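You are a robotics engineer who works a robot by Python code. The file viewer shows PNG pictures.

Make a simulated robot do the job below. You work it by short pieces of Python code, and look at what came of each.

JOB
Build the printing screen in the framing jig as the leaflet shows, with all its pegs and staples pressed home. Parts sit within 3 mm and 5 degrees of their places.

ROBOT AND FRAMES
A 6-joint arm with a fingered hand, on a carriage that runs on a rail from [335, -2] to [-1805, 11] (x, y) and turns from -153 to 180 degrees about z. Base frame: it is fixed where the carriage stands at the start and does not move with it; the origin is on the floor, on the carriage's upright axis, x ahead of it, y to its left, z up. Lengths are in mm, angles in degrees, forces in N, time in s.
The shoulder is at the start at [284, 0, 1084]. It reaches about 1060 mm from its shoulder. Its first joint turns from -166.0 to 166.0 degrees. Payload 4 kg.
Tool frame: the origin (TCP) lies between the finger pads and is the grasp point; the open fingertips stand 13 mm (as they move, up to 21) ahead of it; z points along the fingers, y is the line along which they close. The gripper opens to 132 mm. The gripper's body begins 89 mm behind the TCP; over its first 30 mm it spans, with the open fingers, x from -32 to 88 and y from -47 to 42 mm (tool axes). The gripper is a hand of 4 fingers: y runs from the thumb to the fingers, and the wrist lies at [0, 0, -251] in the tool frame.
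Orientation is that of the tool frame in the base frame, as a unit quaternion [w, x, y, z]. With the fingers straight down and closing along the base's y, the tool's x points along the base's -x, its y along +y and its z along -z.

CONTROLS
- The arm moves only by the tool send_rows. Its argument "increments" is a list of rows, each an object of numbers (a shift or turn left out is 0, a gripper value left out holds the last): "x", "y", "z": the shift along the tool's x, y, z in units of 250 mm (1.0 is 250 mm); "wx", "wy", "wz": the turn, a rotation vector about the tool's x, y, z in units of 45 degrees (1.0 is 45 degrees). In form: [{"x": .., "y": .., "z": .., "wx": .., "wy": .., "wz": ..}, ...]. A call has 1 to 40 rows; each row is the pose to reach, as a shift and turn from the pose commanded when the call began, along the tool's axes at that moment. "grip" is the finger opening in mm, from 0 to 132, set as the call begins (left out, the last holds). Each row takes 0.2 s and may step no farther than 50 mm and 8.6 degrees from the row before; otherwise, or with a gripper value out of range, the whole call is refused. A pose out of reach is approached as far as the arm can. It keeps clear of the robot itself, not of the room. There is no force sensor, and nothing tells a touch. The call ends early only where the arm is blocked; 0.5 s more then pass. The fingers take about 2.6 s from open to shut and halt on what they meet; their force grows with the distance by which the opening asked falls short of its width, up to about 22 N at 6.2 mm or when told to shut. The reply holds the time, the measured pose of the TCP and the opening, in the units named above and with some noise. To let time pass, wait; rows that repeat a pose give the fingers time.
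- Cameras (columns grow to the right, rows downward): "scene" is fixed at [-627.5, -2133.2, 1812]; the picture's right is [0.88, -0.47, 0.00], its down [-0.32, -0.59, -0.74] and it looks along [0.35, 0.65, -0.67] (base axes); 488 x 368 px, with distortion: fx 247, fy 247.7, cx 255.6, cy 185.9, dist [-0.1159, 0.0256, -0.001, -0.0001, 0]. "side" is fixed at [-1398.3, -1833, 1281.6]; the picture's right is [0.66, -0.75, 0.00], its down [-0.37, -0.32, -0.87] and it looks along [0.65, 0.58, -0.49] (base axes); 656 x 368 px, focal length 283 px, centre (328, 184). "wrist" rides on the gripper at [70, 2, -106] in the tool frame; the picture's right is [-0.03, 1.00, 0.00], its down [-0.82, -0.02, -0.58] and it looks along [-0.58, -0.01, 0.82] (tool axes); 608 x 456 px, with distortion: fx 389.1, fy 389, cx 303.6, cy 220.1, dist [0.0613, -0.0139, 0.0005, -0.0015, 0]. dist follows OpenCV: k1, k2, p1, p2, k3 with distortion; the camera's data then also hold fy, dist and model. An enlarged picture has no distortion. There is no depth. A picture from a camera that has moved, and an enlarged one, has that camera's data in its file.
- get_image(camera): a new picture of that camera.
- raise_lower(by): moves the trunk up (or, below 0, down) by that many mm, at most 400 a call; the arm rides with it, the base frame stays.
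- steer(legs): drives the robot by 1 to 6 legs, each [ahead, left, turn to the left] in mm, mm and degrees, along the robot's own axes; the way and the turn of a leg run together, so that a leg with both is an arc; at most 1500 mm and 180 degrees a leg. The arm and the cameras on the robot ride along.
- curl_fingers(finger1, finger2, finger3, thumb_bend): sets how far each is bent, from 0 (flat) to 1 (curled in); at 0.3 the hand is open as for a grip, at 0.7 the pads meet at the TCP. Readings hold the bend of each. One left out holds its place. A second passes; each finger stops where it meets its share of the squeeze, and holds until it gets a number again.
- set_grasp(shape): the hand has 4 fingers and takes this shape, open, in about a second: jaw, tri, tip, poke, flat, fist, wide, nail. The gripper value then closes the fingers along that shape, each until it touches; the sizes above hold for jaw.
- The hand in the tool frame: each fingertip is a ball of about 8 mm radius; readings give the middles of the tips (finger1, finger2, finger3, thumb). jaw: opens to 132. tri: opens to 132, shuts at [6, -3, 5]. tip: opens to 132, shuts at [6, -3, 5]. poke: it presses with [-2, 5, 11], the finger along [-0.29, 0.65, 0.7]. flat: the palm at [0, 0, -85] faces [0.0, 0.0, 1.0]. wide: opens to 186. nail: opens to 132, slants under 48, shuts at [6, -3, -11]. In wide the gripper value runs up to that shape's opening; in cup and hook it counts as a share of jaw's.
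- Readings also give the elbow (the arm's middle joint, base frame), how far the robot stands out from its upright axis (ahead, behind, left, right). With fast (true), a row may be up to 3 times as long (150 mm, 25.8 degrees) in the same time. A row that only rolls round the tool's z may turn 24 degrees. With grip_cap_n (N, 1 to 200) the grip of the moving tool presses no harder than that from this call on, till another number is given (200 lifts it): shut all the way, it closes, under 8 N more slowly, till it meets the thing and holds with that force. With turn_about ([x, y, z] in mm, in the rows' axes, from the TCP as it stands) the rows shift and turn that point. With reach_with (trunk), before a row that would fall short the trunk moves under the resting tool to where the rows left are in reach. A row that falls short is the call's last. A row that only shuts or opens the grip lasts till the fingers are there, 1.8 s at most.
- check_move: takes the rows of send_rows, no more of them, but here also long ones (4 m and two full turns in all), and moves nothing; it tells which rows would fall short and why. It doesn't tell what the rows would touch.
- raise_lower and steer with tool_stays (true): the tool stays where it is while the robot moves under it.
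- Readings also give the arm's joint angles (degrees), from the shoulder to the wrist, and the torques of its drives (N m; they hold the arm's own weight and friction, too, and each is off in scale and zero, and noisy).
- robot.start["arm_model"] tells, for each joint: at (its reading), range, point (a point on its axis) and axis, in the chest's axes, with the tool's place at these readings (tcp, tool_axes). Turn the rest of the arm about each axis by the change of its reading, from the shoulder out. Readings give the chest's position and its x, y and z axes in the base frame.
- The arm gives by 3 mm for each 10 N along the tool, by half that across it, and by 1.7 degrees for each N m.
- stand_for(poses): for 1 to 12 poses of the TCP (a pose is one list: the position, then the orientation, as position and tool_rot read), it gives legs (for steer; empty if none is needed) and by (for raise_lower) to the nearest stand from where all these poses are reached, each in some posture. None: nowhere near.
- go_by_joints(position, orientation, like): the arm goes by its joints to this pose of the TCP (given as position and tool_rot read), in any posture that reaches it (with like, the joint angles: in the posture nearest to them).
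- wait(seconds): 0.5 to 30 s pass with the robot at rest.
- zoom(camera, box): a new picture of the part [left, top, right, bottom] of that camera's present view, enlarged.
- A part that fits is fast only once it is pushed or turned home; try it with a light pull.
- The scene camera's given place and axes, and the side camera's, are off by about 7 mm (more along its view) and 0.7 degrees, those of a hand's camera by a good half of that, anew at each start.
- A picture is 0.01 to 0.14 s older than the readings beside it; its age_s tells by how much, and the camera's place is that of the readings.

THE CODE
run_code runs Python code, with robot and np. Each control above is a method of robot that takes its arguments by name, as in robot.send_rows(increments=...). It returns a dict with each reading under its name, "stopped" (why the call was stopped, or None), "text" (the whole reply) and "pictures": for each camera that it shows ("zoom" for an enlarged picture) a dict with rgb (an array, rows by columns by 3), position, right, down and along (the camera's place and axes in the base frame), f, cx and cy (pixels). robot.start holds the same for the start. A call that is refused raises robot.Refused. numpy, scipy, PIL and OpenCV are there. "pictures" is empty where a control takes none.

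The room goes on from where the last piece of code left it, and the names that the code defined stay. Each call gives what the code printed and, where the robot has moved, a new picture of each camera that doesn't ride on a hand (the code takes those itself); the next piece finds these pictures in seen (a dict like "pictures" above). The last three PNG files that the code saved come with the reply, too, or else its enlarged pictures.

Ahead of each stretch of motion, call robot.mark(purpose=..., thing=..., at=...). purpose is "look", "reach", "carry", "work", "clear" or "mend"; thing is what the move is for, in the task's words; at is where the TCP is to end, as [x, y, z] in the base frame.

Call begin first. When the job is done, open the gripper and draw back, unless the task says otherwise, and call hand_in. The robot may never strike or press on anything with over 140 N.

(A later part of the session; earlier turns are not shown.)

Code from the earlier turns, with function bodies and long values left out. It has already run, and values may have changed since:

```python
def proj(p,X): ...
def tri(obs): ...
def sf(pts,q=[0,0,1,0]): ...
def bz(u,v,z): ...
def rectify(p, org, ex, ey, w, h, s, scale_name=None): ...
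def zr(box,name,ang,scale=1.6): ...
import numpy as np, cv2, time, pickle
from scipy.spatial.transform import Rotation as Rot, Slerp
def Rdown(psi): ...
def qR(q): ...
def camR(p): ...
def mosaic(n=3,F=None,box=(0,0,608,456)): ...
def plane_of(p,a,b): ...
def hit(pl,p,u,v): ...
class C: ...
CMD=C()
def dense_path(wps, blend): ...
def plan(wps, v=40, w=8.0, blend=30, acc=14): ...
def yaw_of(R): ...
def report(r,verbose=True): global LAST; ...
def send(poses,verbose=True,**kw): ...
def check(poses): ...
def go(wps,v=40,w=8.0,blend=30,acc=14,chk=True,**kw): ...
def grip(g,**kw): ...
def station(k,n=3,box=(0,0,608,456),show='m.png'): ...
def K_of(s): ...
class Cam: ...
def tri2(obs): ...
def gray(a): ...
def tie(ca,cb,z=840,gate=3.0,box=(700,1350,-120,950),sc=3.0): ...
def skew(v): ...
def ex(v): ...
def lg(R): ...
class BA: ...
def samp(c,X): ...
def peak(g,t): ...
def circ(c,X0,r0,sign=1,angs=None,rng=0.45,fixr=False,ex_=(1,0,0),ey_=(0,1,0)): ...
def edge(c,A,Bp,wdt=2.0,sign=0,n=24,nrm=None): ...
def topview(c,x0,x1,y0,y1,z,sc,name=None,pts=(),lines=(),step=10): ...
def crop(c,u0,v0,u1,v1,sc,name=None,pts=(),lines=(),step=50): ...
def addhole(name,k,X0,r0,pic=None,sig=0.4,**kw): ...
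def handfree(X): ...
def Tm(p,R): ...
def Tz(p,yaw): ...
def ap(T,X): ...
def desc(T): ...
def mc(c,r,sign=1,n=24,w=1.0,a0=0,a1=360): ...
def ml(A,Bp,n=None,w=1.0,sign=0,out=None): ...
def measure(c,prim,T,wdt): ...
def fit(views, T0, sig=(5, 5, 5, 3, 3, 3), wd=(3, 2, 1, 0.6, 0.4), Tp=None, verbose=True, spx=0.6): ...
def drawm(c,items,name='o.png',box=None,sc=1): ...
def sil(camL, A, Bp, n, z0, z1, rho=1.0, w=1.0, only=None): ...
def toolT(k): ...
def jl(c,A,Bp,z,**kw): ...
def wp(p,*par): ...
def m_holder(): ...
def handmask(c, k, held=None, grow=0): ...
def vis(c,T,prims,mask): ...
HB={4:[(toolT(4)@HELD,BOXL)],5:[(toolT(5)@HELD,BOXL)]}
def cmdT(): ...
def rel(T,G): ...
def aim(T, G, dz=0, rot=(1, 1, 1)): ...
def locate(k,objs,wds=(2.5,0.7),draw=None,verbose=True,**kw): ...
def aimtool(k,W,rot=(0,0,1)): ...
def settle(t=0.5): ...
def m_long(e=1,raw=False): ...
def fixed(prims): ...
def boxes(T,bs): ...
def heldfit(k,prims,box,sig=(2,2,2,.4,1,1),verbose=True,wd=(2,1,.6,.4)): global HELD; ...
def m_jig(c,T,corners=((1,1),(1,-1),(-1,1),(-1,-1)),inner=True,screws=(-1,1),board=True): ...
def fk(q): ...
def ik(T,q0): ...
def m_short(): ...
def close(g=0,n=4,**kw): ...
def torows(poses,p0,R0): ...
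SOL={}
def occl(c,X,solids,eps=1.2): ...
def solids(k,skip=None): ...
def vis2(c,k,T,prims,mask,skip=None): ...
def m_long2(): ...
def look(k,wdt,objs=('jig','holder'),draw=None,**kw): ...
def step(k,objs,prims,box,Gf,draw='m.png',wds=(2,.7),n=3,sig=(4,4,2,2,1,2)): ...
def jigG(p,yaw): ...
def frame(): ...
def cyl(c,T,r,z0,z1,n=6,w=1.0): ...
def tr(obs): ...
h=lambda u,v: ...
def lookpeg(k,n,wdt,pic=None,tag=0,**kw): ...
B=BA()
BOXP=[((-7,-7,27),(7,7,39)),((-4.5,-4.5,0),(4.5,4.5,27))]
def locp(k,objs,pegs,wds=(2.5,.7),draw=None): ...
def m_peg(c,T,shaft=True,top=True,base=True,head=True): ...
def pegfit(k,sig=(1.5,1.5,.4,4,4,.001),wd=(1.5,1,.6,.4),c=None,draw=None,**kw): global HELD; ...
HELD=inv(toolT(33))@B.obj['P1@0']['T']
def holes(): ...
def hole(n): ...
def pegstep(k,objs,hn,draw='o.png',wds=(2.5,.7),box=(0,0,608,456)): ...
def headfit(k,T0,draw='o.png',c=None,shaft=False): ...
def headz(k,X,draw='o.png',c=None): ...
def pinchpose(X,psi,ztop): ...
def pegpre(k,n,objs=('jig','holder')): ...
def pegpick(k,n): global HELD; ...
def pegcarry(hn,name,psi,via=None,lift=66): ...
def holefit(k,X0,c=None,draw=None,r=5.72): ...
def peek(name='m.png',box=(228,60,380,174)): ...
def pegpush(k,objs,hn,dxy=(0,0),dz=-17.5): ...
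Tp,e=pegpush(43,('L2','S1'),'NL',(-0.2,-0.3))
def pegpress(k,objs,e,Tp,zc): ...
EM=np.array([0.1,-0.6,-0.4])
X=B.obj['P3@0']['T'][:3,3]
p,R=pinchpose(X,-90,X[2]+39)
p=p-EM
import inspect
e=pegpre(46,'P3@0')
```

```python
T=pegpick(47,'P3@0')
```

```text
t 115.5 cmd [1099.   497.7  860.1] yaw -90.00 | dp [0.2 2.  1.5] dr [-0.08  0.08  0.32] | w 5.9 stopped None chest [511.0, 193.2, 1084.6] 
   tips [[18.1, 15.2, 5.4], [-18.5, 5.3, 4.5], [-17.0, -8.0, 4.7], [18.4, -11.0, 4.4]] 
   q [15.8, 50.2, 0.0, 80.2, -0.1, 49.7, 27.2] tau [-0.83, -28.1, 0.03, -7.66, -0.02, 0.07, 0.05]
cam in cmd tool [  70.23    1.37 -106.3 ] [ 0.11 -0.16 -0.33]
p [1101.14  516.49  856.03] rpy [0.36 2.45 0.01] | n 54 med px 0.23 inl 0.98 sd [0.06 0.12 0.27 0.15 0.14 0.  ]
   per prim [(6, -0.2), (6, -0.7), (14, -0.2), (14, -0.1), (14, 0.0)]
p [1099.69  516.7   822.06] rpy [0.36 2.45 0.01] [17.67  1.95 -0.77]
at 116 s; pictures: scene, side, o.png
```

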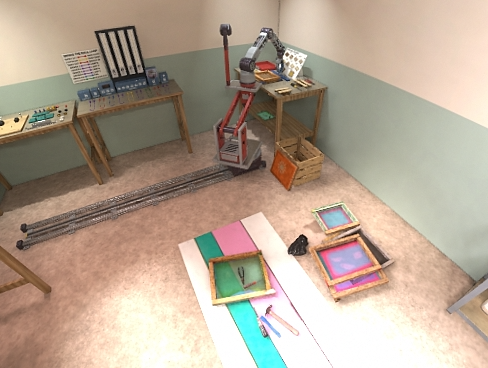

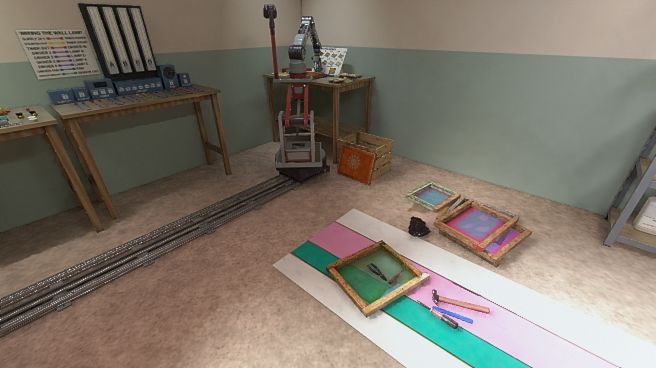

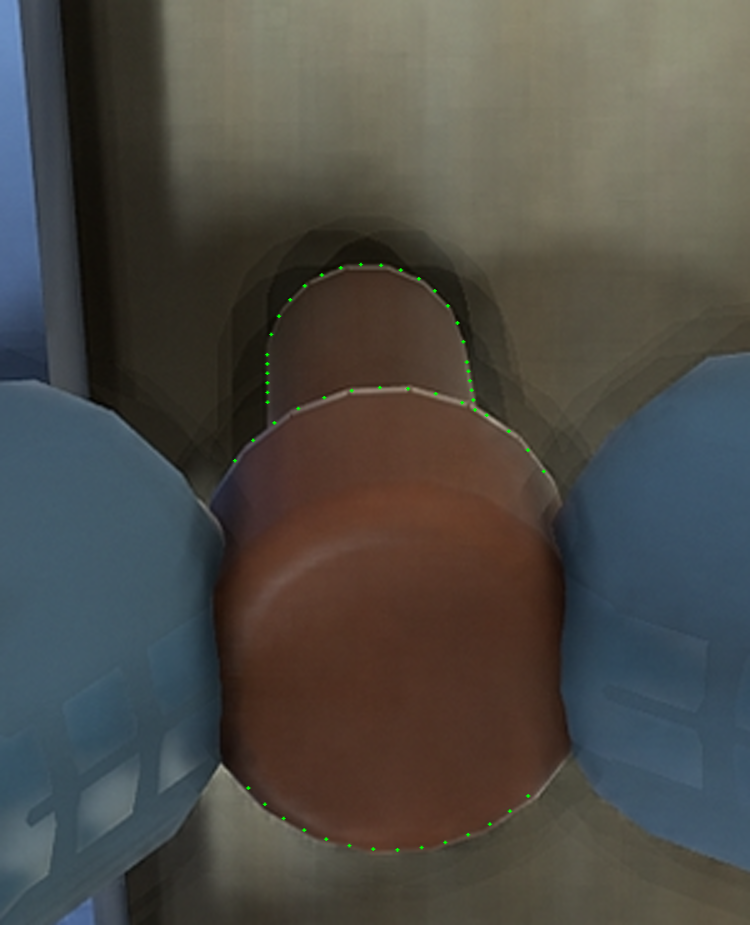

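```python
print(list(B.obj.keys()),SOL.keys())
SOL['P3@0']=(BOXP,0,46)
r=pegcarry('FR','third peg',-90,lift=78)
T,H=pegstep(48,('jig','L1','S2'),'FR')
print(desc(T)); Hh=holefit(48,H,draw='h.png'); print(Hh,H,T[:3,3]-Hh)
```

```text
['jig', 'holder', 'L1@0', 'L2@0', 'S1@0', 'S2@0', 'L2', 'L1', 'S1', 'P1@0', 'P2@0', 'P3@0', 'P4@0', 'S2', 'P1', 'P2'] dict_keys(['L1', 'L2', 'S1', 'holder', 'P2@0', 'S2', 'P1@0', 'P1', 'P4@0', 'P2', 'P3@0'])
t 119.0 cmd [971.9 286.3 908. ] yaw -90.00 | dp [ 0.5 -0.9  0.3] dr [-0.08  0.08  0.32] | w 5.3 stopped None chest [510.9, 193.2, 1084.7] 
   tips [[18.1, 15.2, 5.4], [-18.5, 5.3, 4.5], [-17.0, -8.0, 4.7], [18.4, -11.0, 4.4]] 
   q [31.9, 26.5, 0.0, 118.9, -0.1, 34.7, 11.2] tau [-0.35, -18.21, 0.08, -6.3, -0.1, -0.02, 0.03]
cam in cmd tool [  69.18    3.22 -106.21] [ 0.1  -0.16 -0.25]
mount [1.92 2.4  1.84] [ 0.81 -0.19 -0.08]
48 -rep [-1.33  0.4   0.14] [-0.01 -0.    0.01] -read [0.   0.5  0.04]  tool-cmd [ 0.52 -0.43  0.35] [-0.16  0.1   0.27]
('jig', 48, 0) [(10, 0.6), (3, 0.1), (24, 0.2)]
('L1', 48, 0) [(6, -0.6), (7, -0.9), (2, 1.0), (9, -0.1)]
('S2', 48, 0) [(5, 0.2), (24, 0.0), (13, -0.1), (21, 0.2), (30, -0.2), (5, -0.6), (29, 0.4)]
p [974.15 303.6  904.18] rpy [0.41 2.84 0.01] | n 54 med px 0.20 inl 0.98 sd [0.06 0.14 0.28 0.16 0.14 0.  ]
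   per prim [(6, 0.0), (6, -0.3), (14, -0.1), (14, -0.0), (14, 0.1)]
base-hole [-0.01  0.15  6.34] vs upper [0.39 0.03 6.28] top in tool [17.65  2.08 -0.88]
p [972.47 303.84 870.22] rpy [0.41 2.84 0.01]
p [972.17 303.8  863.82] rpy [-0. -0. -0.] | n 13 med px 0.12 inl 1.00 sd [0.09 0.05 0.01 0.01 0.01 0.  ]
   per prim [(13, -0.0)]
[972.17 303.8  863.82] [972.47 303.69 863.88] [0.3  0.04 6.4 ]
at 119 s; pictures: scene, side, m.png, o.png, h.png
```

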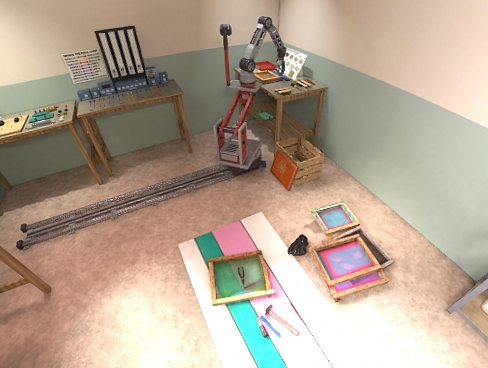

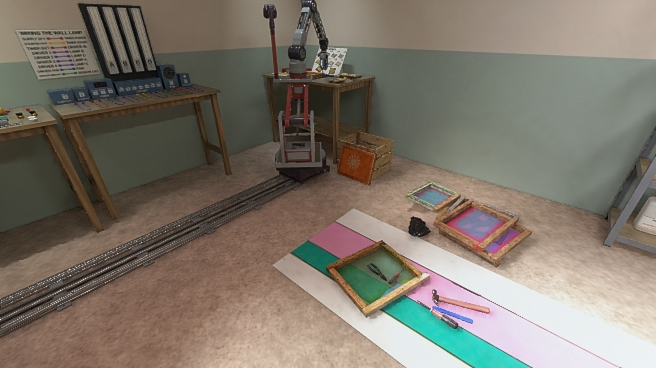

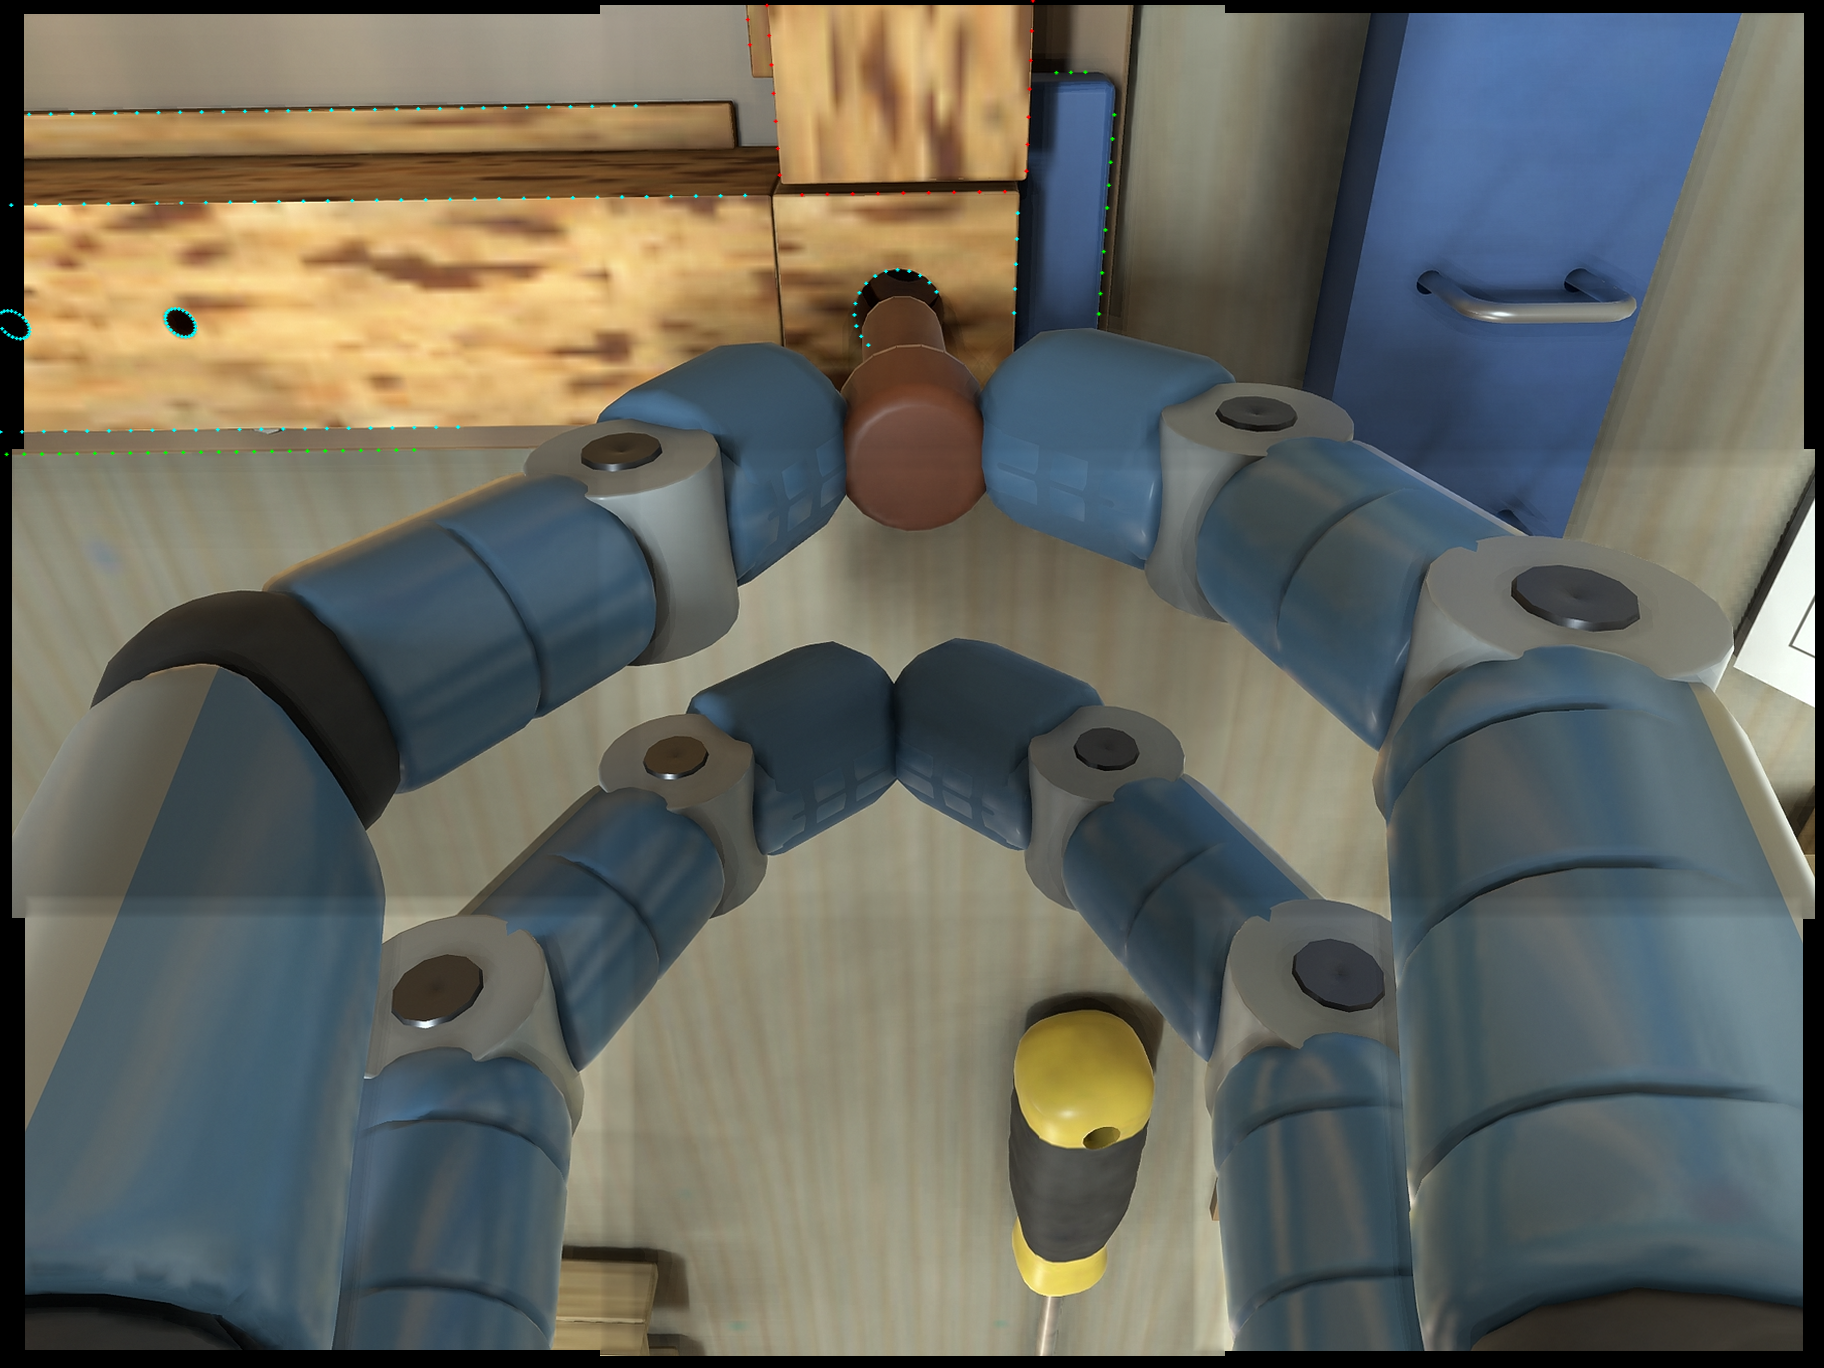

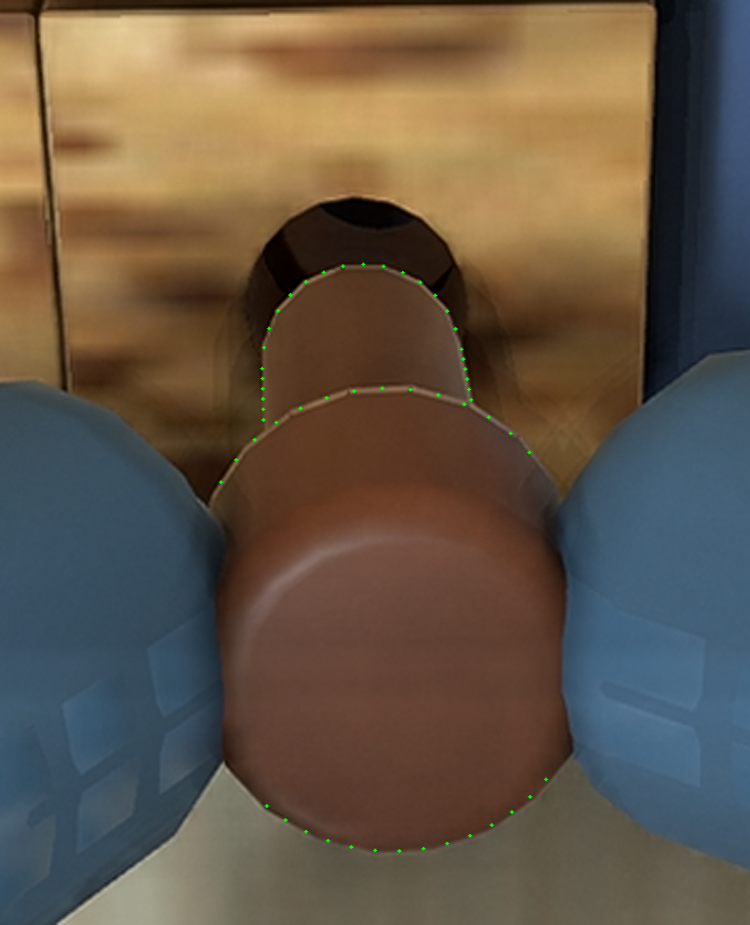

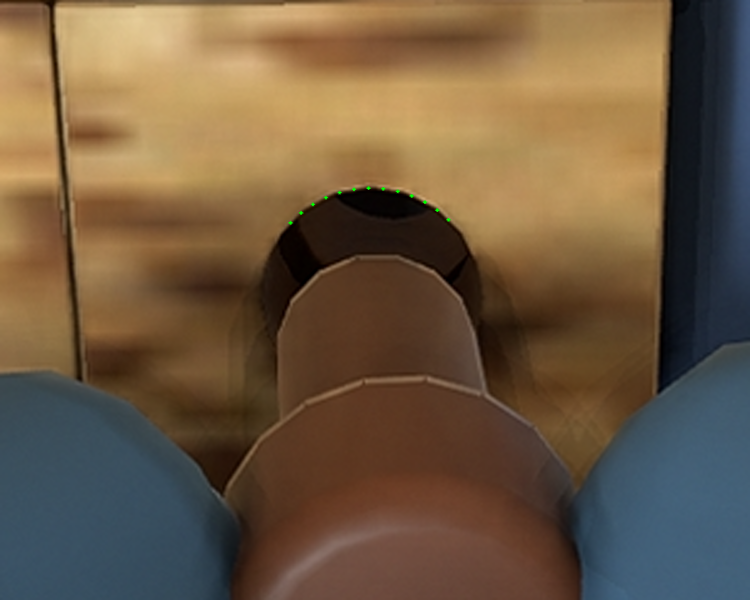

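```python
robot.mark(purpose='carry',thing='third peg',at=[971.5,286.3,896.5])
r=go([(CMD.p+[-0.3,0,-11.4],CMD.R)],v=4)
p=peek()
```

```text
t 119.9 cmd [971.6 286.3 896.6] yaw -90.00 | dp [ 0.7 -0.1  0.1] dr [-0.08  0.08  0.32] | w 5.3 stopped None chest [511.0, 193.2, 1084.6] 
   tips [[18.1, 15.2, 5.4], [-18.5, 5.3, 4.5], [-17.0, -8.0, 4.7], [18.4, -11.0, 4.4]] 
   q [31.8, 27.6, 0.0, 119.3, -0.2, 33.2, 11.3] tau [-0.59, -19.13, 0.03, -5.74, 0.06, -0.01, 0.06]
at 120 s; pictures: scene, side, m.png
```

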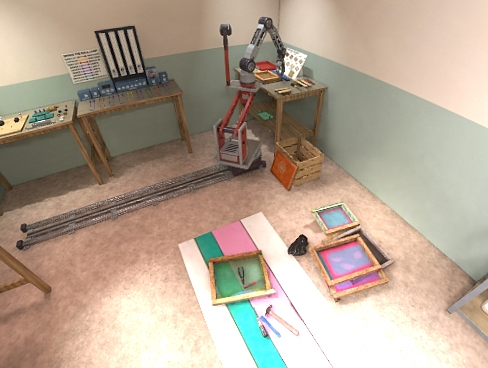

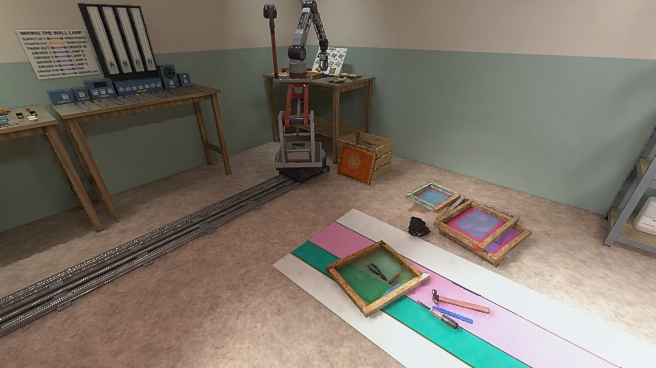

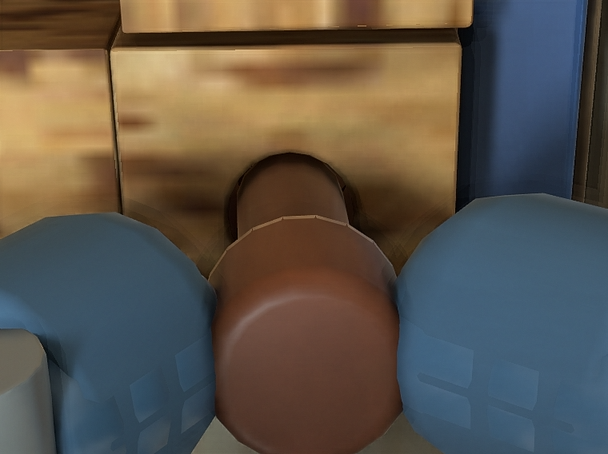

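```python
robot.mark(purpose='work',thing='third peg',at=[970.3,286.3,879])
Tp,e=pegpush(49,('jig','L1','S2'),'FR',dxy=(-1.3,0))
```

```text
t 121.6 cmd [970.3 286.3 879.1] yaw -90.00 | dp [ 0.1 -0.2  3.1] dr [ 0.16 -0.16  0.32] | w 4.9 stopped None chest [510.8, 193.1, 1084.7] 
   tips [[18.1, 15.2, 5.4], [-17.9, 3.7, 4.8], [-17.4, -5.5, 4.0], [18.4, -11.0, 4.4]] 
   q [31.8, 29.1, 0.0, 119.9, 0.3, 31.0, 10.9] tau [-0.2, -14.46, 0.05, -2.98, -0.05, 0.17, 0.05]
t 123.3 cmd [970.3 286.3 902.5] yaw -90.00 | dp [ 0.8 -0.1 -0.6] dr [0.08 0.08 0.32] | w 25.9 stopped None chest [510.9, 193.2, 1084.7] 
   tips [[18.7, 21.0, 4.5], [-18.2, 21.0, 4.9], [-17.2, -20.9, 5.9], [17.9, -21.0, 4.9]] 
   q [31.7, 26.8, 0.0, 119.5, -0.1, 33.8, 11.4] tau [-1.24, -18.5, 0.22, -6.31, -0.02, 0.17, 0.14]
cam in cmd tool [  69.98    1.62 -105.8 ] [ 0.04 -0.02 -0.23]
p [972.36 304.21 881.32] rpy [0.28 0.01 0.  ] | n 40 med px 0.31 inl 0.97 sd [0.04 0.16 0.39 0.46 0.42 0.  ]
   per prim [(6, -0.1), (6, 0.3), (14, -0.2), (14, -0.3)]
depth [ -0.19   0.69 -16.47] top in tool [17.42  2.08 16.94]
at 123 s; pictures: scene, side, o.png
```

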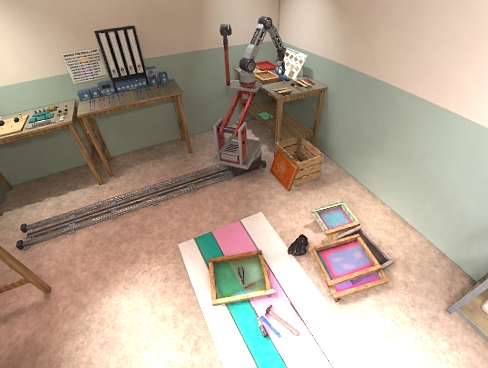

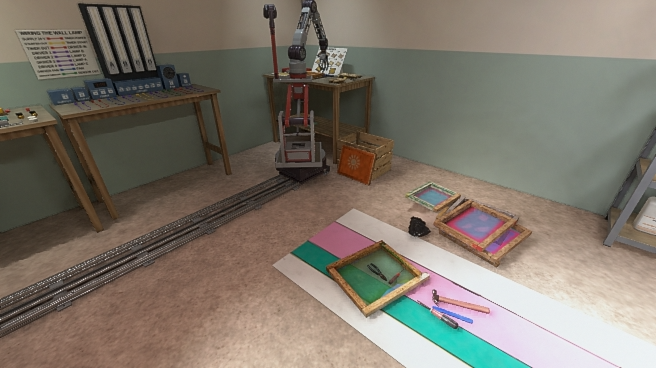

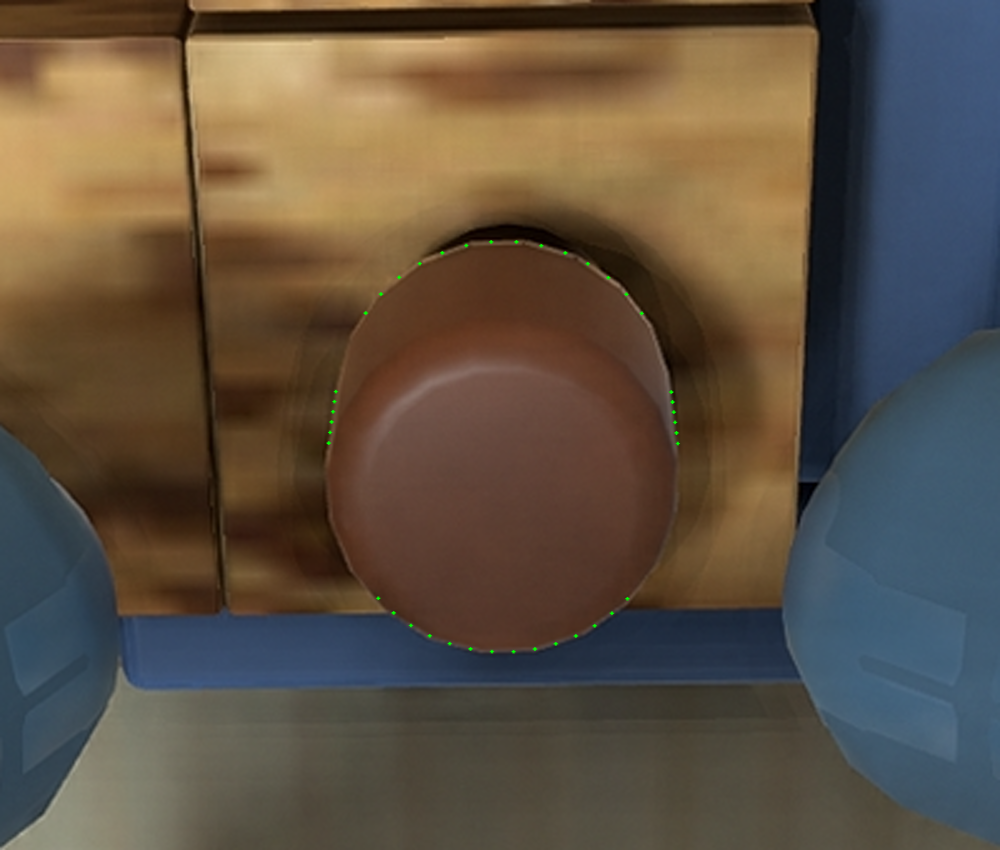

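```python
robot.mark(purpose='work',thing='third peg',at=[972.5,286,886.5])
pegpress(50,('jig','L1','S2'),e,Tp,875)
```

```text
t 126.7 cmd [972.7 285.7 875. ] yaw -90.00 | dp [-1.4  1.9 10.5] dr [0.89 0.08 0.32] | w 0.2 stopped None chest [510.5, 192.5, 1085.3] 
   tips [[17.9, 4.7, 4.2], [-18.1, 5.2, 4.9], [-17.9, -3.8, 5.4], [17.8, -4.5, 4.1]] 
   q [32.3, 29.0, 0.0, 119.5, 1.8, 31.5, 9.2] tau [2.45, -7.45, 0.04, -2.78, -1.13, -1.81, 0.18]
cam in cmd tool [  70.06    2.23 -119.1 ] [ 0.12  0.97 -0.31]
tool [972.33 286.91 886.32]
gap under head [np.float64(-0.28), np.float64(0.25), np.float64(0.73), np.float64(4.38), np.float64(7.85)]
at 127 s; pictures: scene, side, o.png
```

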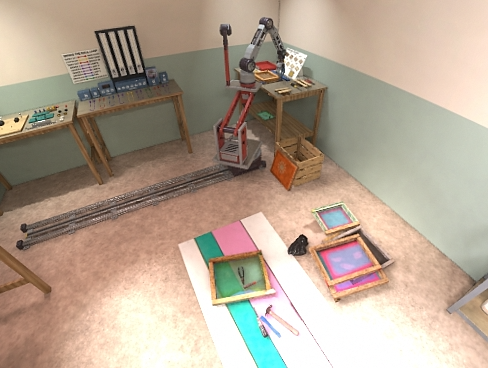

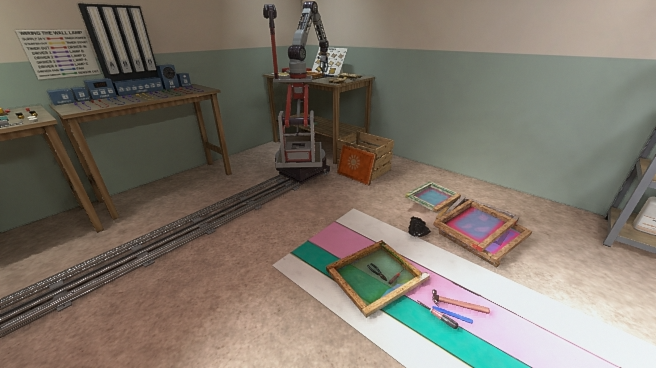

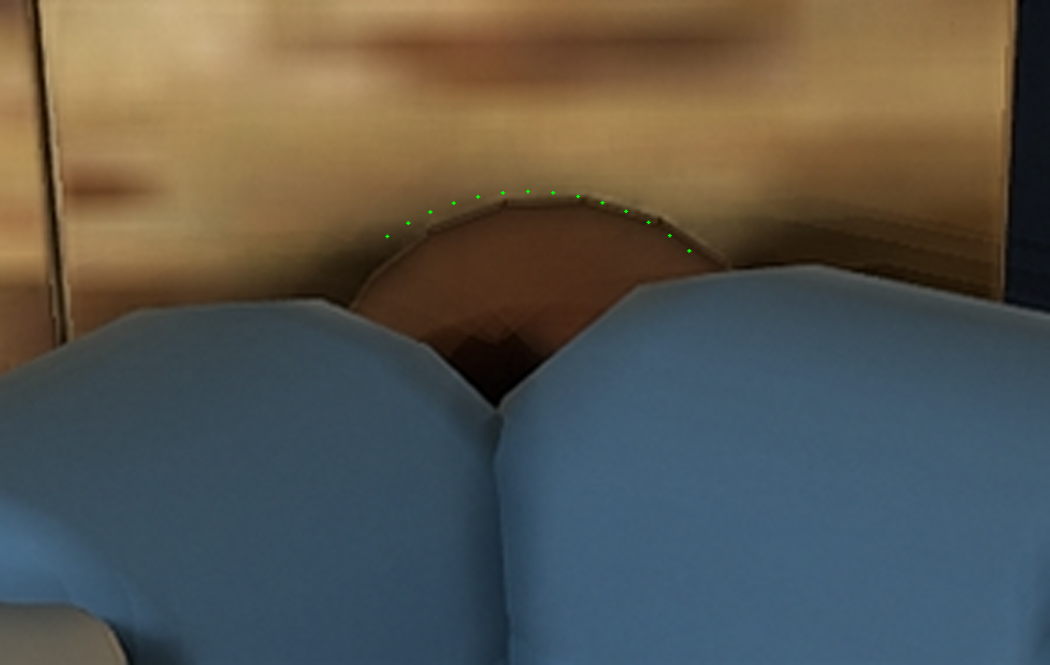

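```python
print(B.obj['P1'],SOL['P1'],B.obj['P2@0'],SOL['P2@0'])
import copy
B.obj['P3']=copy.deepcopy(B.obj['P1']);B.obj['P3']['T']=Tz([Tp[0,3],Tp[1,3],836.8],0)
if 'T0' in B.obj['P3']: B.obj['P3']['T0']=B.obj['P3']['T'].copy()
SOL['P3']=(BOXP,51,999)
X=B.obj['P2@0']['T'][:3,3]
p,R=pinchpose(X,-60,X[2]+39);p=p-EM;print(p)
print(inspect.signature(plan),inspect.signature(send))
```

```text
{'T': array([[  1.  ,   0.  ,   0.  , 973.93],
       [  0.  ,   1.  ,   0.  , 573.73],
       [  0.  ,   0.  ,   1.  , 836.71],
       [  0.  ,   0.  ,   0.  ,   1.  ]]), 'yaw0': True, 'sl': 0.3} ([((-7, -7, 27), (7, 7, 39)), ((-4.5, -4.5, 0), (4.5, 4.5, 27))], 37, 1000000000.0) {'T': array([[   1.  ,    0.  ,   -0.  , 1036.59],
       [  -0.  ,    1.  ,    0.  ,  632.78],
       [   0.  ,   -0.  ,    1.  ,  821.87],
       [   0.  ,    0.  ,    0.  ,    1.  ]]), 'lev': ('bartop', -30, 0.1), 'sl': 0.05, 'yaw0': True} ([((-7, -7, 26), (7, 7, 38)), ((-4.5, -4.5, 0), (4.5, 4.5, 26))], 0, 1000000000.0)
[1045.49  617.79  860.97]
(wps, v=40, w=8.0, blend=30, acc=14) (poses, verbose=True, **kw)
at 127 s; pictures: none, as the robot has not moved
```

```python
SOL['P3']=(SOL['P1'][0],51,1e9)
robot.mark(purpose='reach',thing='fourth peg',at=list(p.round(1)))
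p0=CMD.p.copy();R0=CMD.R.copy()
r=send([(p0+[0,0,dz],R0) for dz in (5,11,18)],verbose=False)
r=go([(p0+[3,10,50],R0),(p+[0,0,62],R),(p,R)],v=[20,40,14],blend=22,grip=32)
r=close(32,n=1,verbose=False) if False else None
e=pegpre(51,'P2@0')
```

```text
t 131.1 cmd [1045.5  617.8  861. ] yaw -60.00 | dp [-0.5  0.6  0.2] dr [ 0.08 -0.31 -0.16] | w 31.6 stopped None chest [510.6, 193.8, 1085.0] 
   tips [[17.7, 23.8, 5.1], [-18.6, 24.6, 5.2], [-18.4, -23.8, 4.4], [17.7, -23.2, 4.2]] 
   q [4.8, 52.4, 0.0, 75.4, -0.2, 52.0, 8.8] tau [-1.13, -28.96, 0.27, -7.84, -0.02, 0.03, 0.11]
cam in cmd tool [  68.8     1.86 -106.33] [-0.27 -0.13  0.04]
51 -rep [-0.5   0.66  0.03] [ 0.01  0.   -0.09] -read [ 1.16 -0.58  0.07]  tool-cmd [0.67 0.03 0.3 ] [ 0.03 -0.3  -0.14]
('jig', 51, 0) [(12, -3.4), None, (8, -1.8)]
('holder', 51, 0) [(24, -0.3), (24, -0.3), (24, -0.5), (24, -0.5), (66, 0.0), (33, -0.1), (2, -1.3)]
('P2@0', 51, 0) [(6, -0.2), (6, 0.6), (6, 0.1), (6, -0.2), (14, -0.5), (14, -0.3), (14, -0.1)]
head top in tool [17.72 -0.93  0.34]
at 131 s; pictures: scene, side, m.png
```

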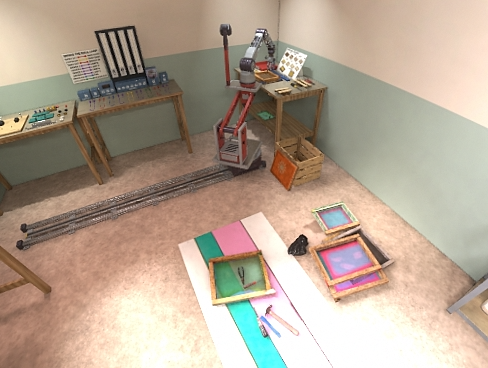

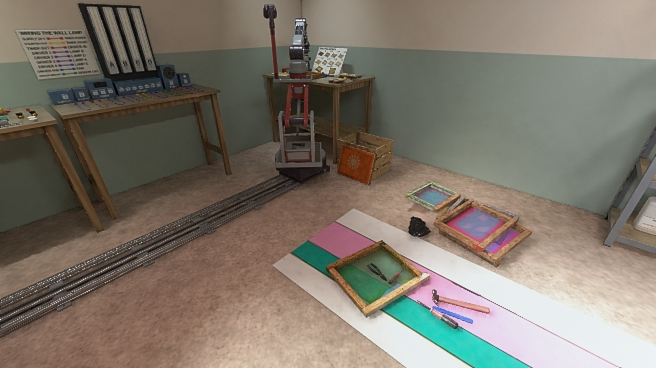

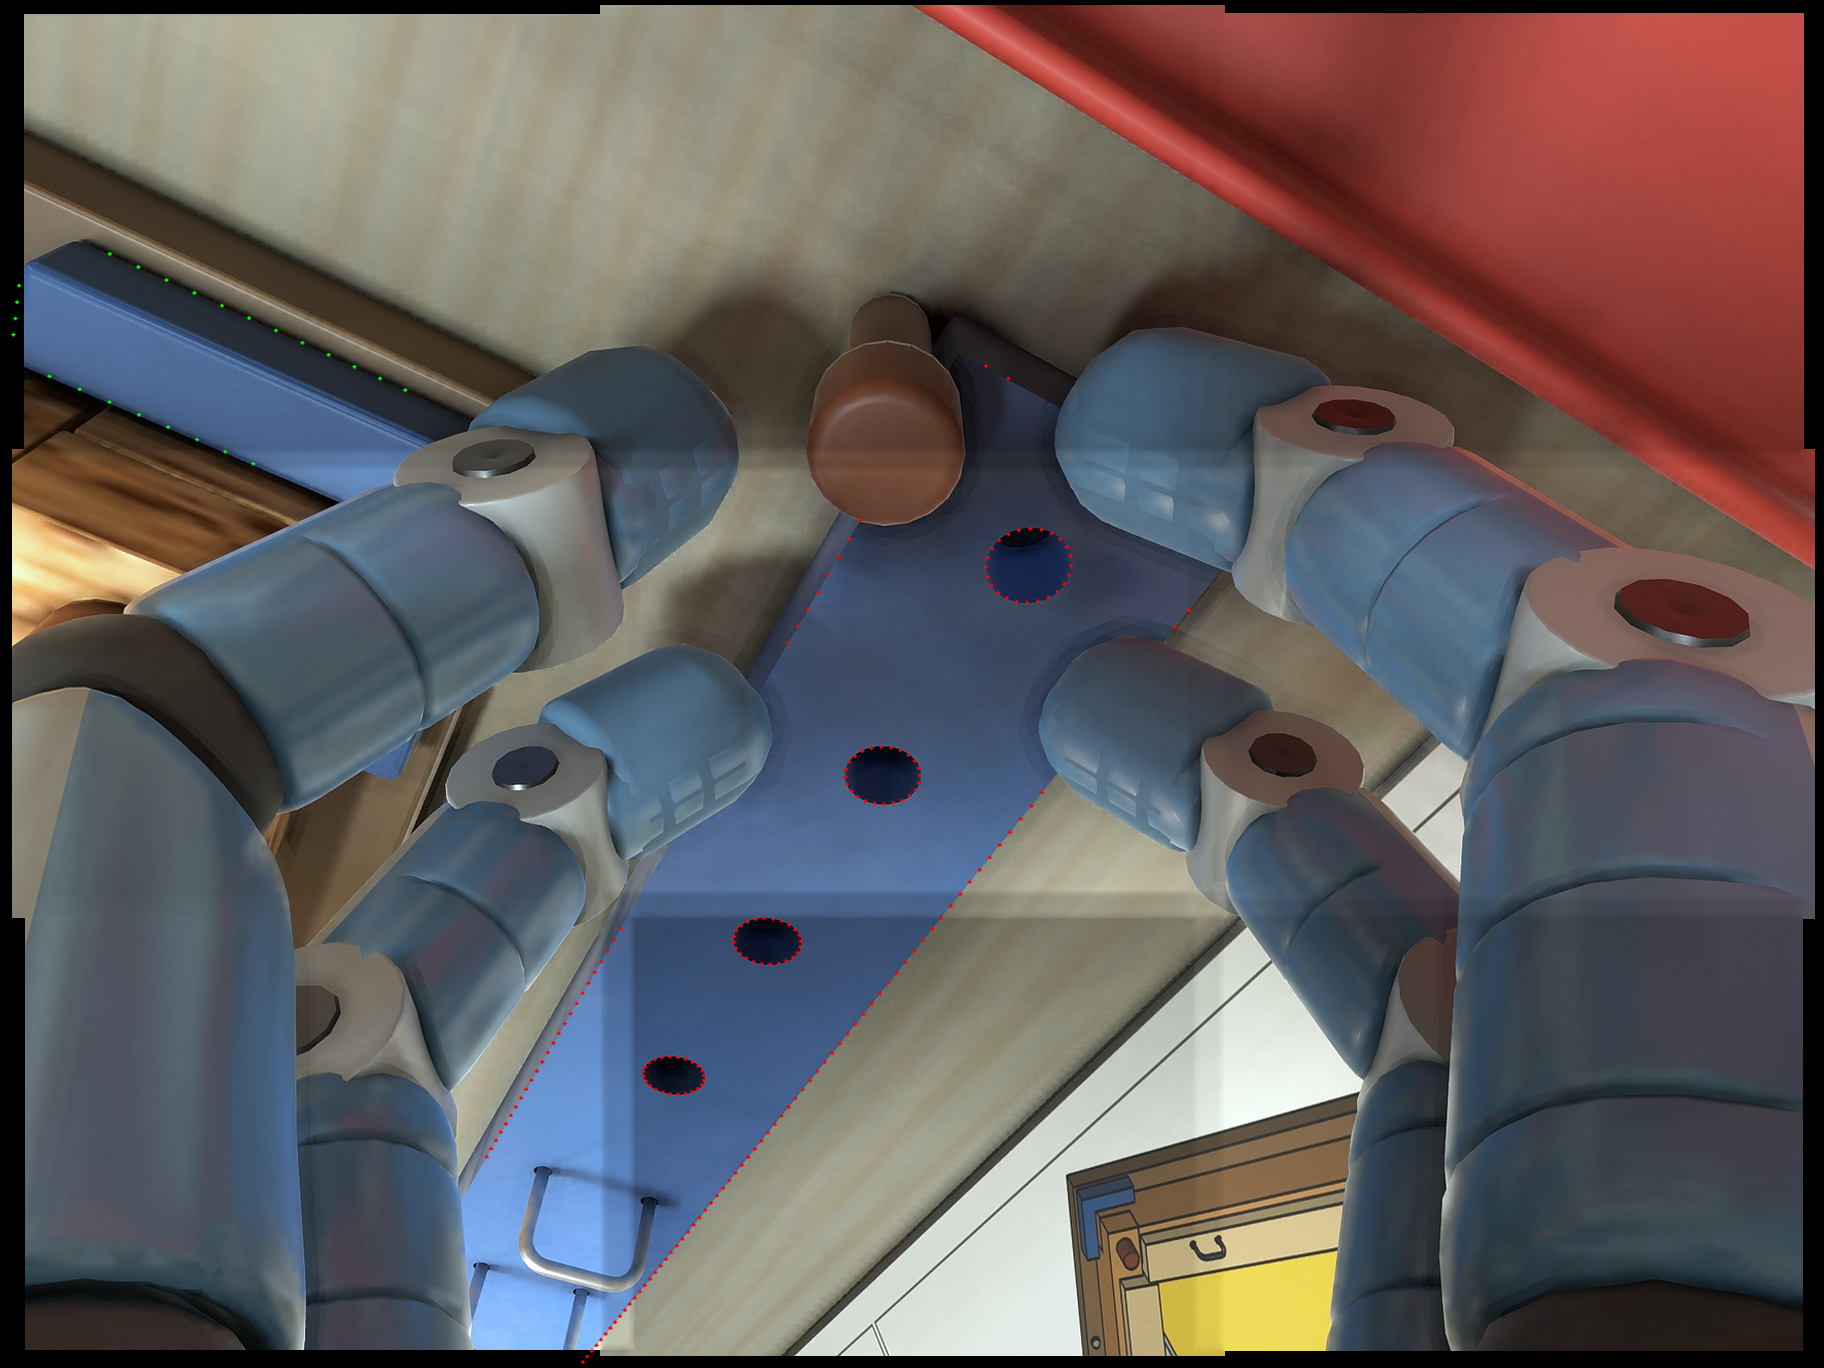

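```python
T=pegpick(52,'P2@0')
H=hole('NR');R=Rdown(-60);tp=H-R@HELD[:3,3]-EM
print(check(plan([(CMD.p+[0,0,78],CMD.R),(tp+[0,0,36],R),(tp+[0,0,-30],R)],v=50)[:40]))
```

```text
t 132.9 cmd [1045.5  617.8  861. ] yaw -60.00 | dp [-0.6  0.6  0.6] dr [ 0.08 -0.31 -0.16] | w 6.3 stopped None chest [510.6, 193.8, 1085.1] 
   tips [[18.1, 16.0, 5.4], [-17.9, 7.1, 4.8], [-18.4, -4.9, 4.7], [17.7, -11.4, 5.0]] 
   q [4.7, 52.4, 0.0, 75.4, -0.2, 52.0, 8.8] tau [-0.65, -28.8, 0.42, -7.69, 0.01, 0.05, 0.08]
cam in cmd tool [  68.85    1.77 -106.73] [-0.28 -0.13  0.04]
p [1039.31  634.39  856.36] rpy [0.75 5.29 0.04] | n 54 med px 0.22 inl 0.96 sd [0.08 0.11 0.26 0.15 0.15 0.  ]
   per prim [(6, -1.5), (6, -0.6), (14, -0.2), (14, -0.2), (14, 0.1)]
p [1036.18  634.83  822.51] rpy [0.75 5.29 0.04] [17.49  2.68 -0.1 ]
would fall short: row 12, 13, 14, 15 (row 12: joint 3 at its end (1 is at the shoulder); short by 7.0 mm and 0.0 degrees; the last pose is in reach with the trunk moved by 100.0 mm; with reach_with the robot looks for a place from which the rows are in reach)
fingertips at the last pose, as now bent (base frame): [[777.0, 312.0, 867.0], [787.0, 276.0, 867.0], [777.0, 270.0, 867.0], [753.0, 298.0, 867.0]]
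at 133 s; pictures: scene, side, o.png
```

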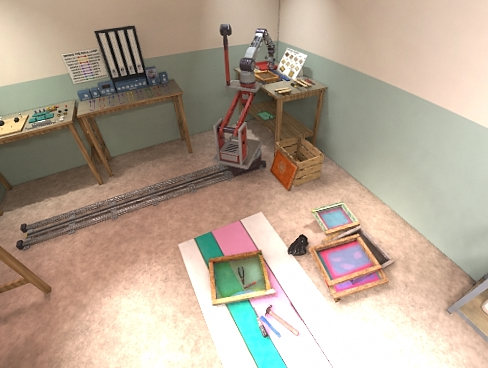

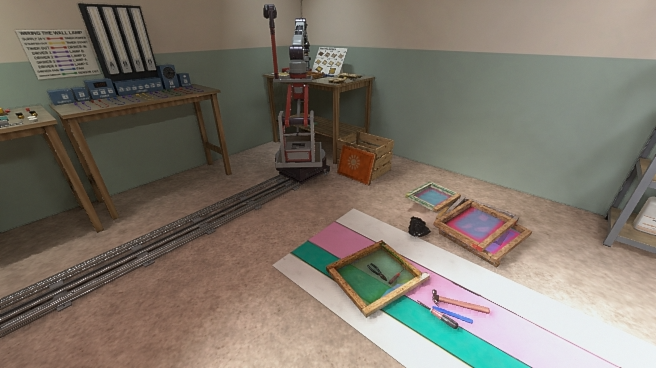

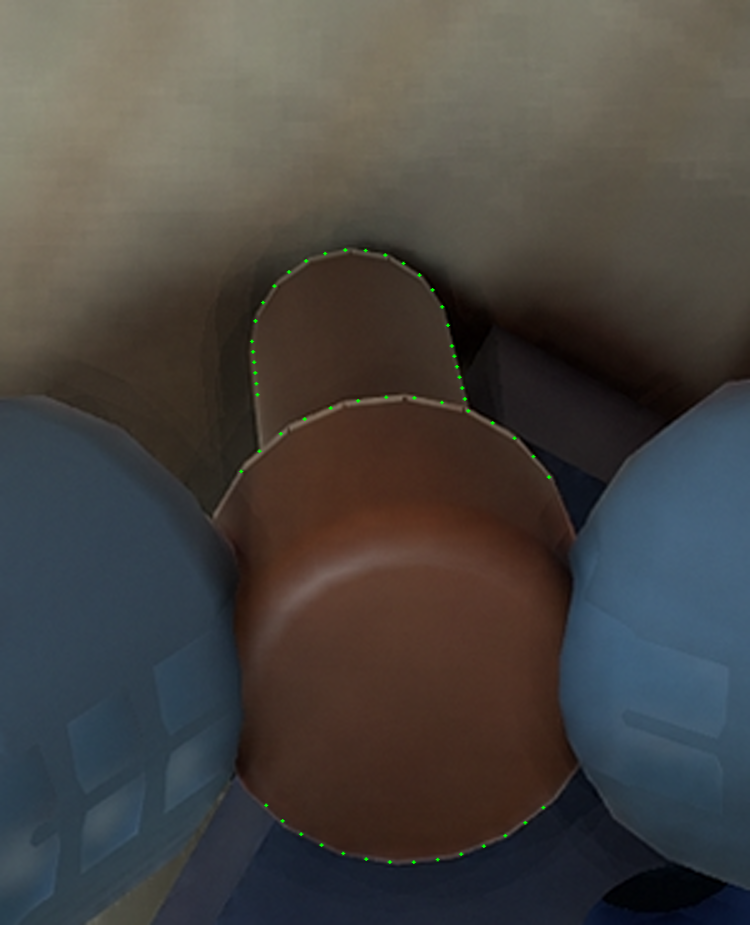

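```python
for psi in (-30,0,20,40):
    R=Rdown(psi);tp=H-R@HELD[:3,3]-EM
    for zz in (36,20,5,-30):
        pl=plan([(CMD.p+[0,0,78],CMD.R),(tp+[60,30,36],R),(tp+[0,0,zz],R)],v=50,w=8.5)
        print(psi,zz,(tp+[0,0,zz]).round(0),len(pl),check(pl).split('\n')[0][:150])
print(robot.start['arm_model'])
```

```text
-30 36 [779. 296. 939.] 14 every row is in reach
-30 20 [779. 296. 923.] 14 would fall short: row 14 (row 14: joint 3 at its end (1 is at the shoulder); short by 8.0 mm and 0.0 degrees; the last pose is in reach with the trunk
-30 5 [779. 296. 908.] 14 would fall short: row 13, 14 (row 13: joint 3 at its end (1 is at the shoulder); short by 4.0 mm and 0.0 degrees; the last pose is in reach with the t
-30 -30 [779. 296. 873.] 14 would fall short: row 13, 14 (row 13: joint 3 at its end (1 is at the shoulder); short by 12.0 mm and 0.0 degrees; the last pose is in reach with the 
0 36 [781. 306. 939.] 13 every row is in reach
0 20 [781. 306. 923.] 14 every row is in reach
0 5 [781. 306. 908.] 14 would fall short: row 14 (row 14: joint 3 at its end (1 is at the shoulder); short by 6.0 mm and 0.0 degrees; the last pose is in reach with the trunk
0 -30 [781. 306. 873.] 14 would fall short: row 13, 14 (row 13: joint 3 at its end (1 is at the shoulder); short by 6.0 mm and 0.0 degrees; the last pose is in reach with the t
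20 36 [780. 313. 939.] 16 every row is in reach
20 20 [780. 313. 923.] 16 every row is in reach
20 5 [780. 313. 908.] 16 would fall short: row 16 (row 16: joint 3 at its end (1 is at the shoulder); short by 6.0 mm and 0.0 degrees; the last pose is in reach with the trunk
20 -30 [780. 313. 873.] 16 would fall short: row 15, 16 (row 15: joint 3 at its end (1 is at the shoulder); short by 7.0 mm and 0.0 degrees; the last pose is in reach with the t
40 36 [777. 319. 939.] 18 every row is in reach
40 20 [777. 319. 923.] 18 every row is in reach
40 5 [777. 319. 908.] 18 would fall short: row 18 (row 18: joint 3 at its end (1 is at the shoulder); short by 7.0 mm and 0.0 degrees; the last pose is in reach with the trunk
40 -30 [777. 319. 873.] 18 would fall short: row 17, 18 (row 17: joint 3 at its end (1 is at the shoulder); short by 10.0 mm and 0.0 degrees; the last pose is in reach with the 
{'at': [33.71, -4.11, 0.0, 119.0, -0.01, 65.1, -123.71], 'range': [[-164.0, 164.0], [-84.0, 118.0], [0.0, 0.0], [2.0, 147.0], [-164.0, 164.0], [-115.0, 115.0], [-172.0, 172.0]], 'point': [[0.0, 0.0, -162.5], [0.0, 0.0, 0.0], [-7.6, 5.1, 126.9], [8.0, -5.3, 425.8], [112.8, -75.2, 411.5], [305.7, -204.0, 303.8], [305.7, -204.0, 233.8]], 'axis': [[0.0, 0.0, -1.0], [0.555, 0.8319, 0.0], [0.0, 0.0, 0.0], [0.555, 0.8319, 0.0], [0.7546, -0.5034, -0.4209], [0.5549, 0.8319, -0.0001], [0.0, -0.0001, -1.0]], 'slides': [False, False, False, False, False, False, False], 'tcp': [305.7, -204.0, 52.5], 'tool_axes': [[-1.0, 0.0, 0.0], [0.0, 1.0, -0.0001], [0.0, -0.0001, -1.0]]}
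at 133 s; pictures: scene, side
```

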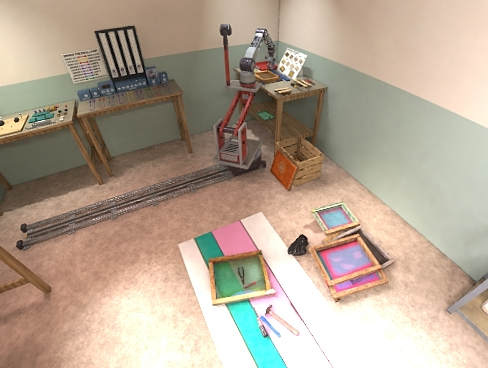

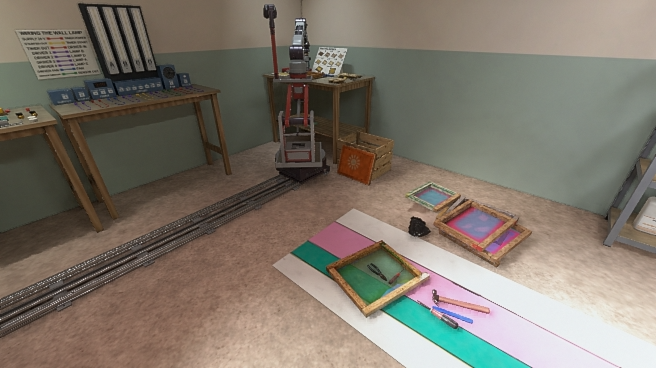

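```python
print({k:v for k,v in LAST.items() if k not in('pictures','text')})
def quat(R):
    q=Rot.from_matrix(R).as_quat();return [float(q[3]),float(q[0]),float(q[1]),float(q[2])]
R=Rdown(-60)
poses=[[771,290,872]+quat(R),[762,357,870]+quat(Rdown(-90)),[845,680,850]+quat(Rdown(0)),[1160,65,850]+quat(Rdown(-90))]
r=robot.stand_for(poses=poses);print(r['text'] if isinstance(r,dict) and 'text' in r else r)
print(robot.start.keys())
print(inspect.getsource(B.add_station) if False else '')
print([k for k in dir(B) if not k.startswith('_')])
print(B.cam[51].keys(),B.m)
```

```text
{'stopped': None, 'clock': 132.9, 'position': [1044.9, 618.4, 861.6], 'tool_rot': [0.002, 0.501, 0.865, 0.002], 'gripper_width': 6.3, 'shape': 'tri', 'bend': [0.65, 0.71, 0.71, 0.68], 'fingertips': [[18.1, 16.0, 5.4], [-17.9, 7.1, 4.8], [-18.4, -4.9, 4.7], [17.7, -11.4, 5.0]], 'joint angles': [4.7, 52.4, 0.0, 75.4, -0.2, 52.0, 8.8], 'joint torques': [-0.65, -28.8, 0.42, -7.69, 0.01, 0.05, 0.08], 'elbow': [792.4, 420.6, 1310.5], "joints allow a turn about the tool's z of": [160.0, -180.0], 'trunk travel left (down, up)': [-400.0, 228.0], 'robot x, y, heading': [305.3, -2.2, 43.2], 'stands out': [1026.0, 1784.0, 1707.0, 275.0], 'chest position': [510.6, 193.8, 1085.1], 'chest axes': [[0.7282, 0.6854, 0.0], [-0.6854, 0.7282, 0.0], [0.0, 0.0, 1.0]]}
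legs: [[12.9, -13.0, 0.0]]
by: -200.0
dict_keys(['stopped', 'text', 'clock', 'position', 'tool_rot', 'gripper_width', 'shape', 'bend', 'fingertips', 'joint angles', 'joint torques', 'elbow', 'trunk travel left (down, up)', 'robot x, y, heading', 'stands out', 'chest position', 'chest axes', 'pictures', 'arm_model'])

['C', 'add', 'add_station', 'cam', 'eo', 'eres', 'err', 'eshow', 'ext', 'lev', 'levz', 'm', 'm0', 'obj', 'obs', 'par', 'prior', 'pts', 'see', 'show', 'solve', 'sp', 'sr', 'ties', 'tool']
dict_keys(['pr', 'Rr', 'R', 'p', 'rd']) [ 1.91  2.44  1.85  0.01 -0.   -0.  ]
at 133 s; pictures: scene, side
```

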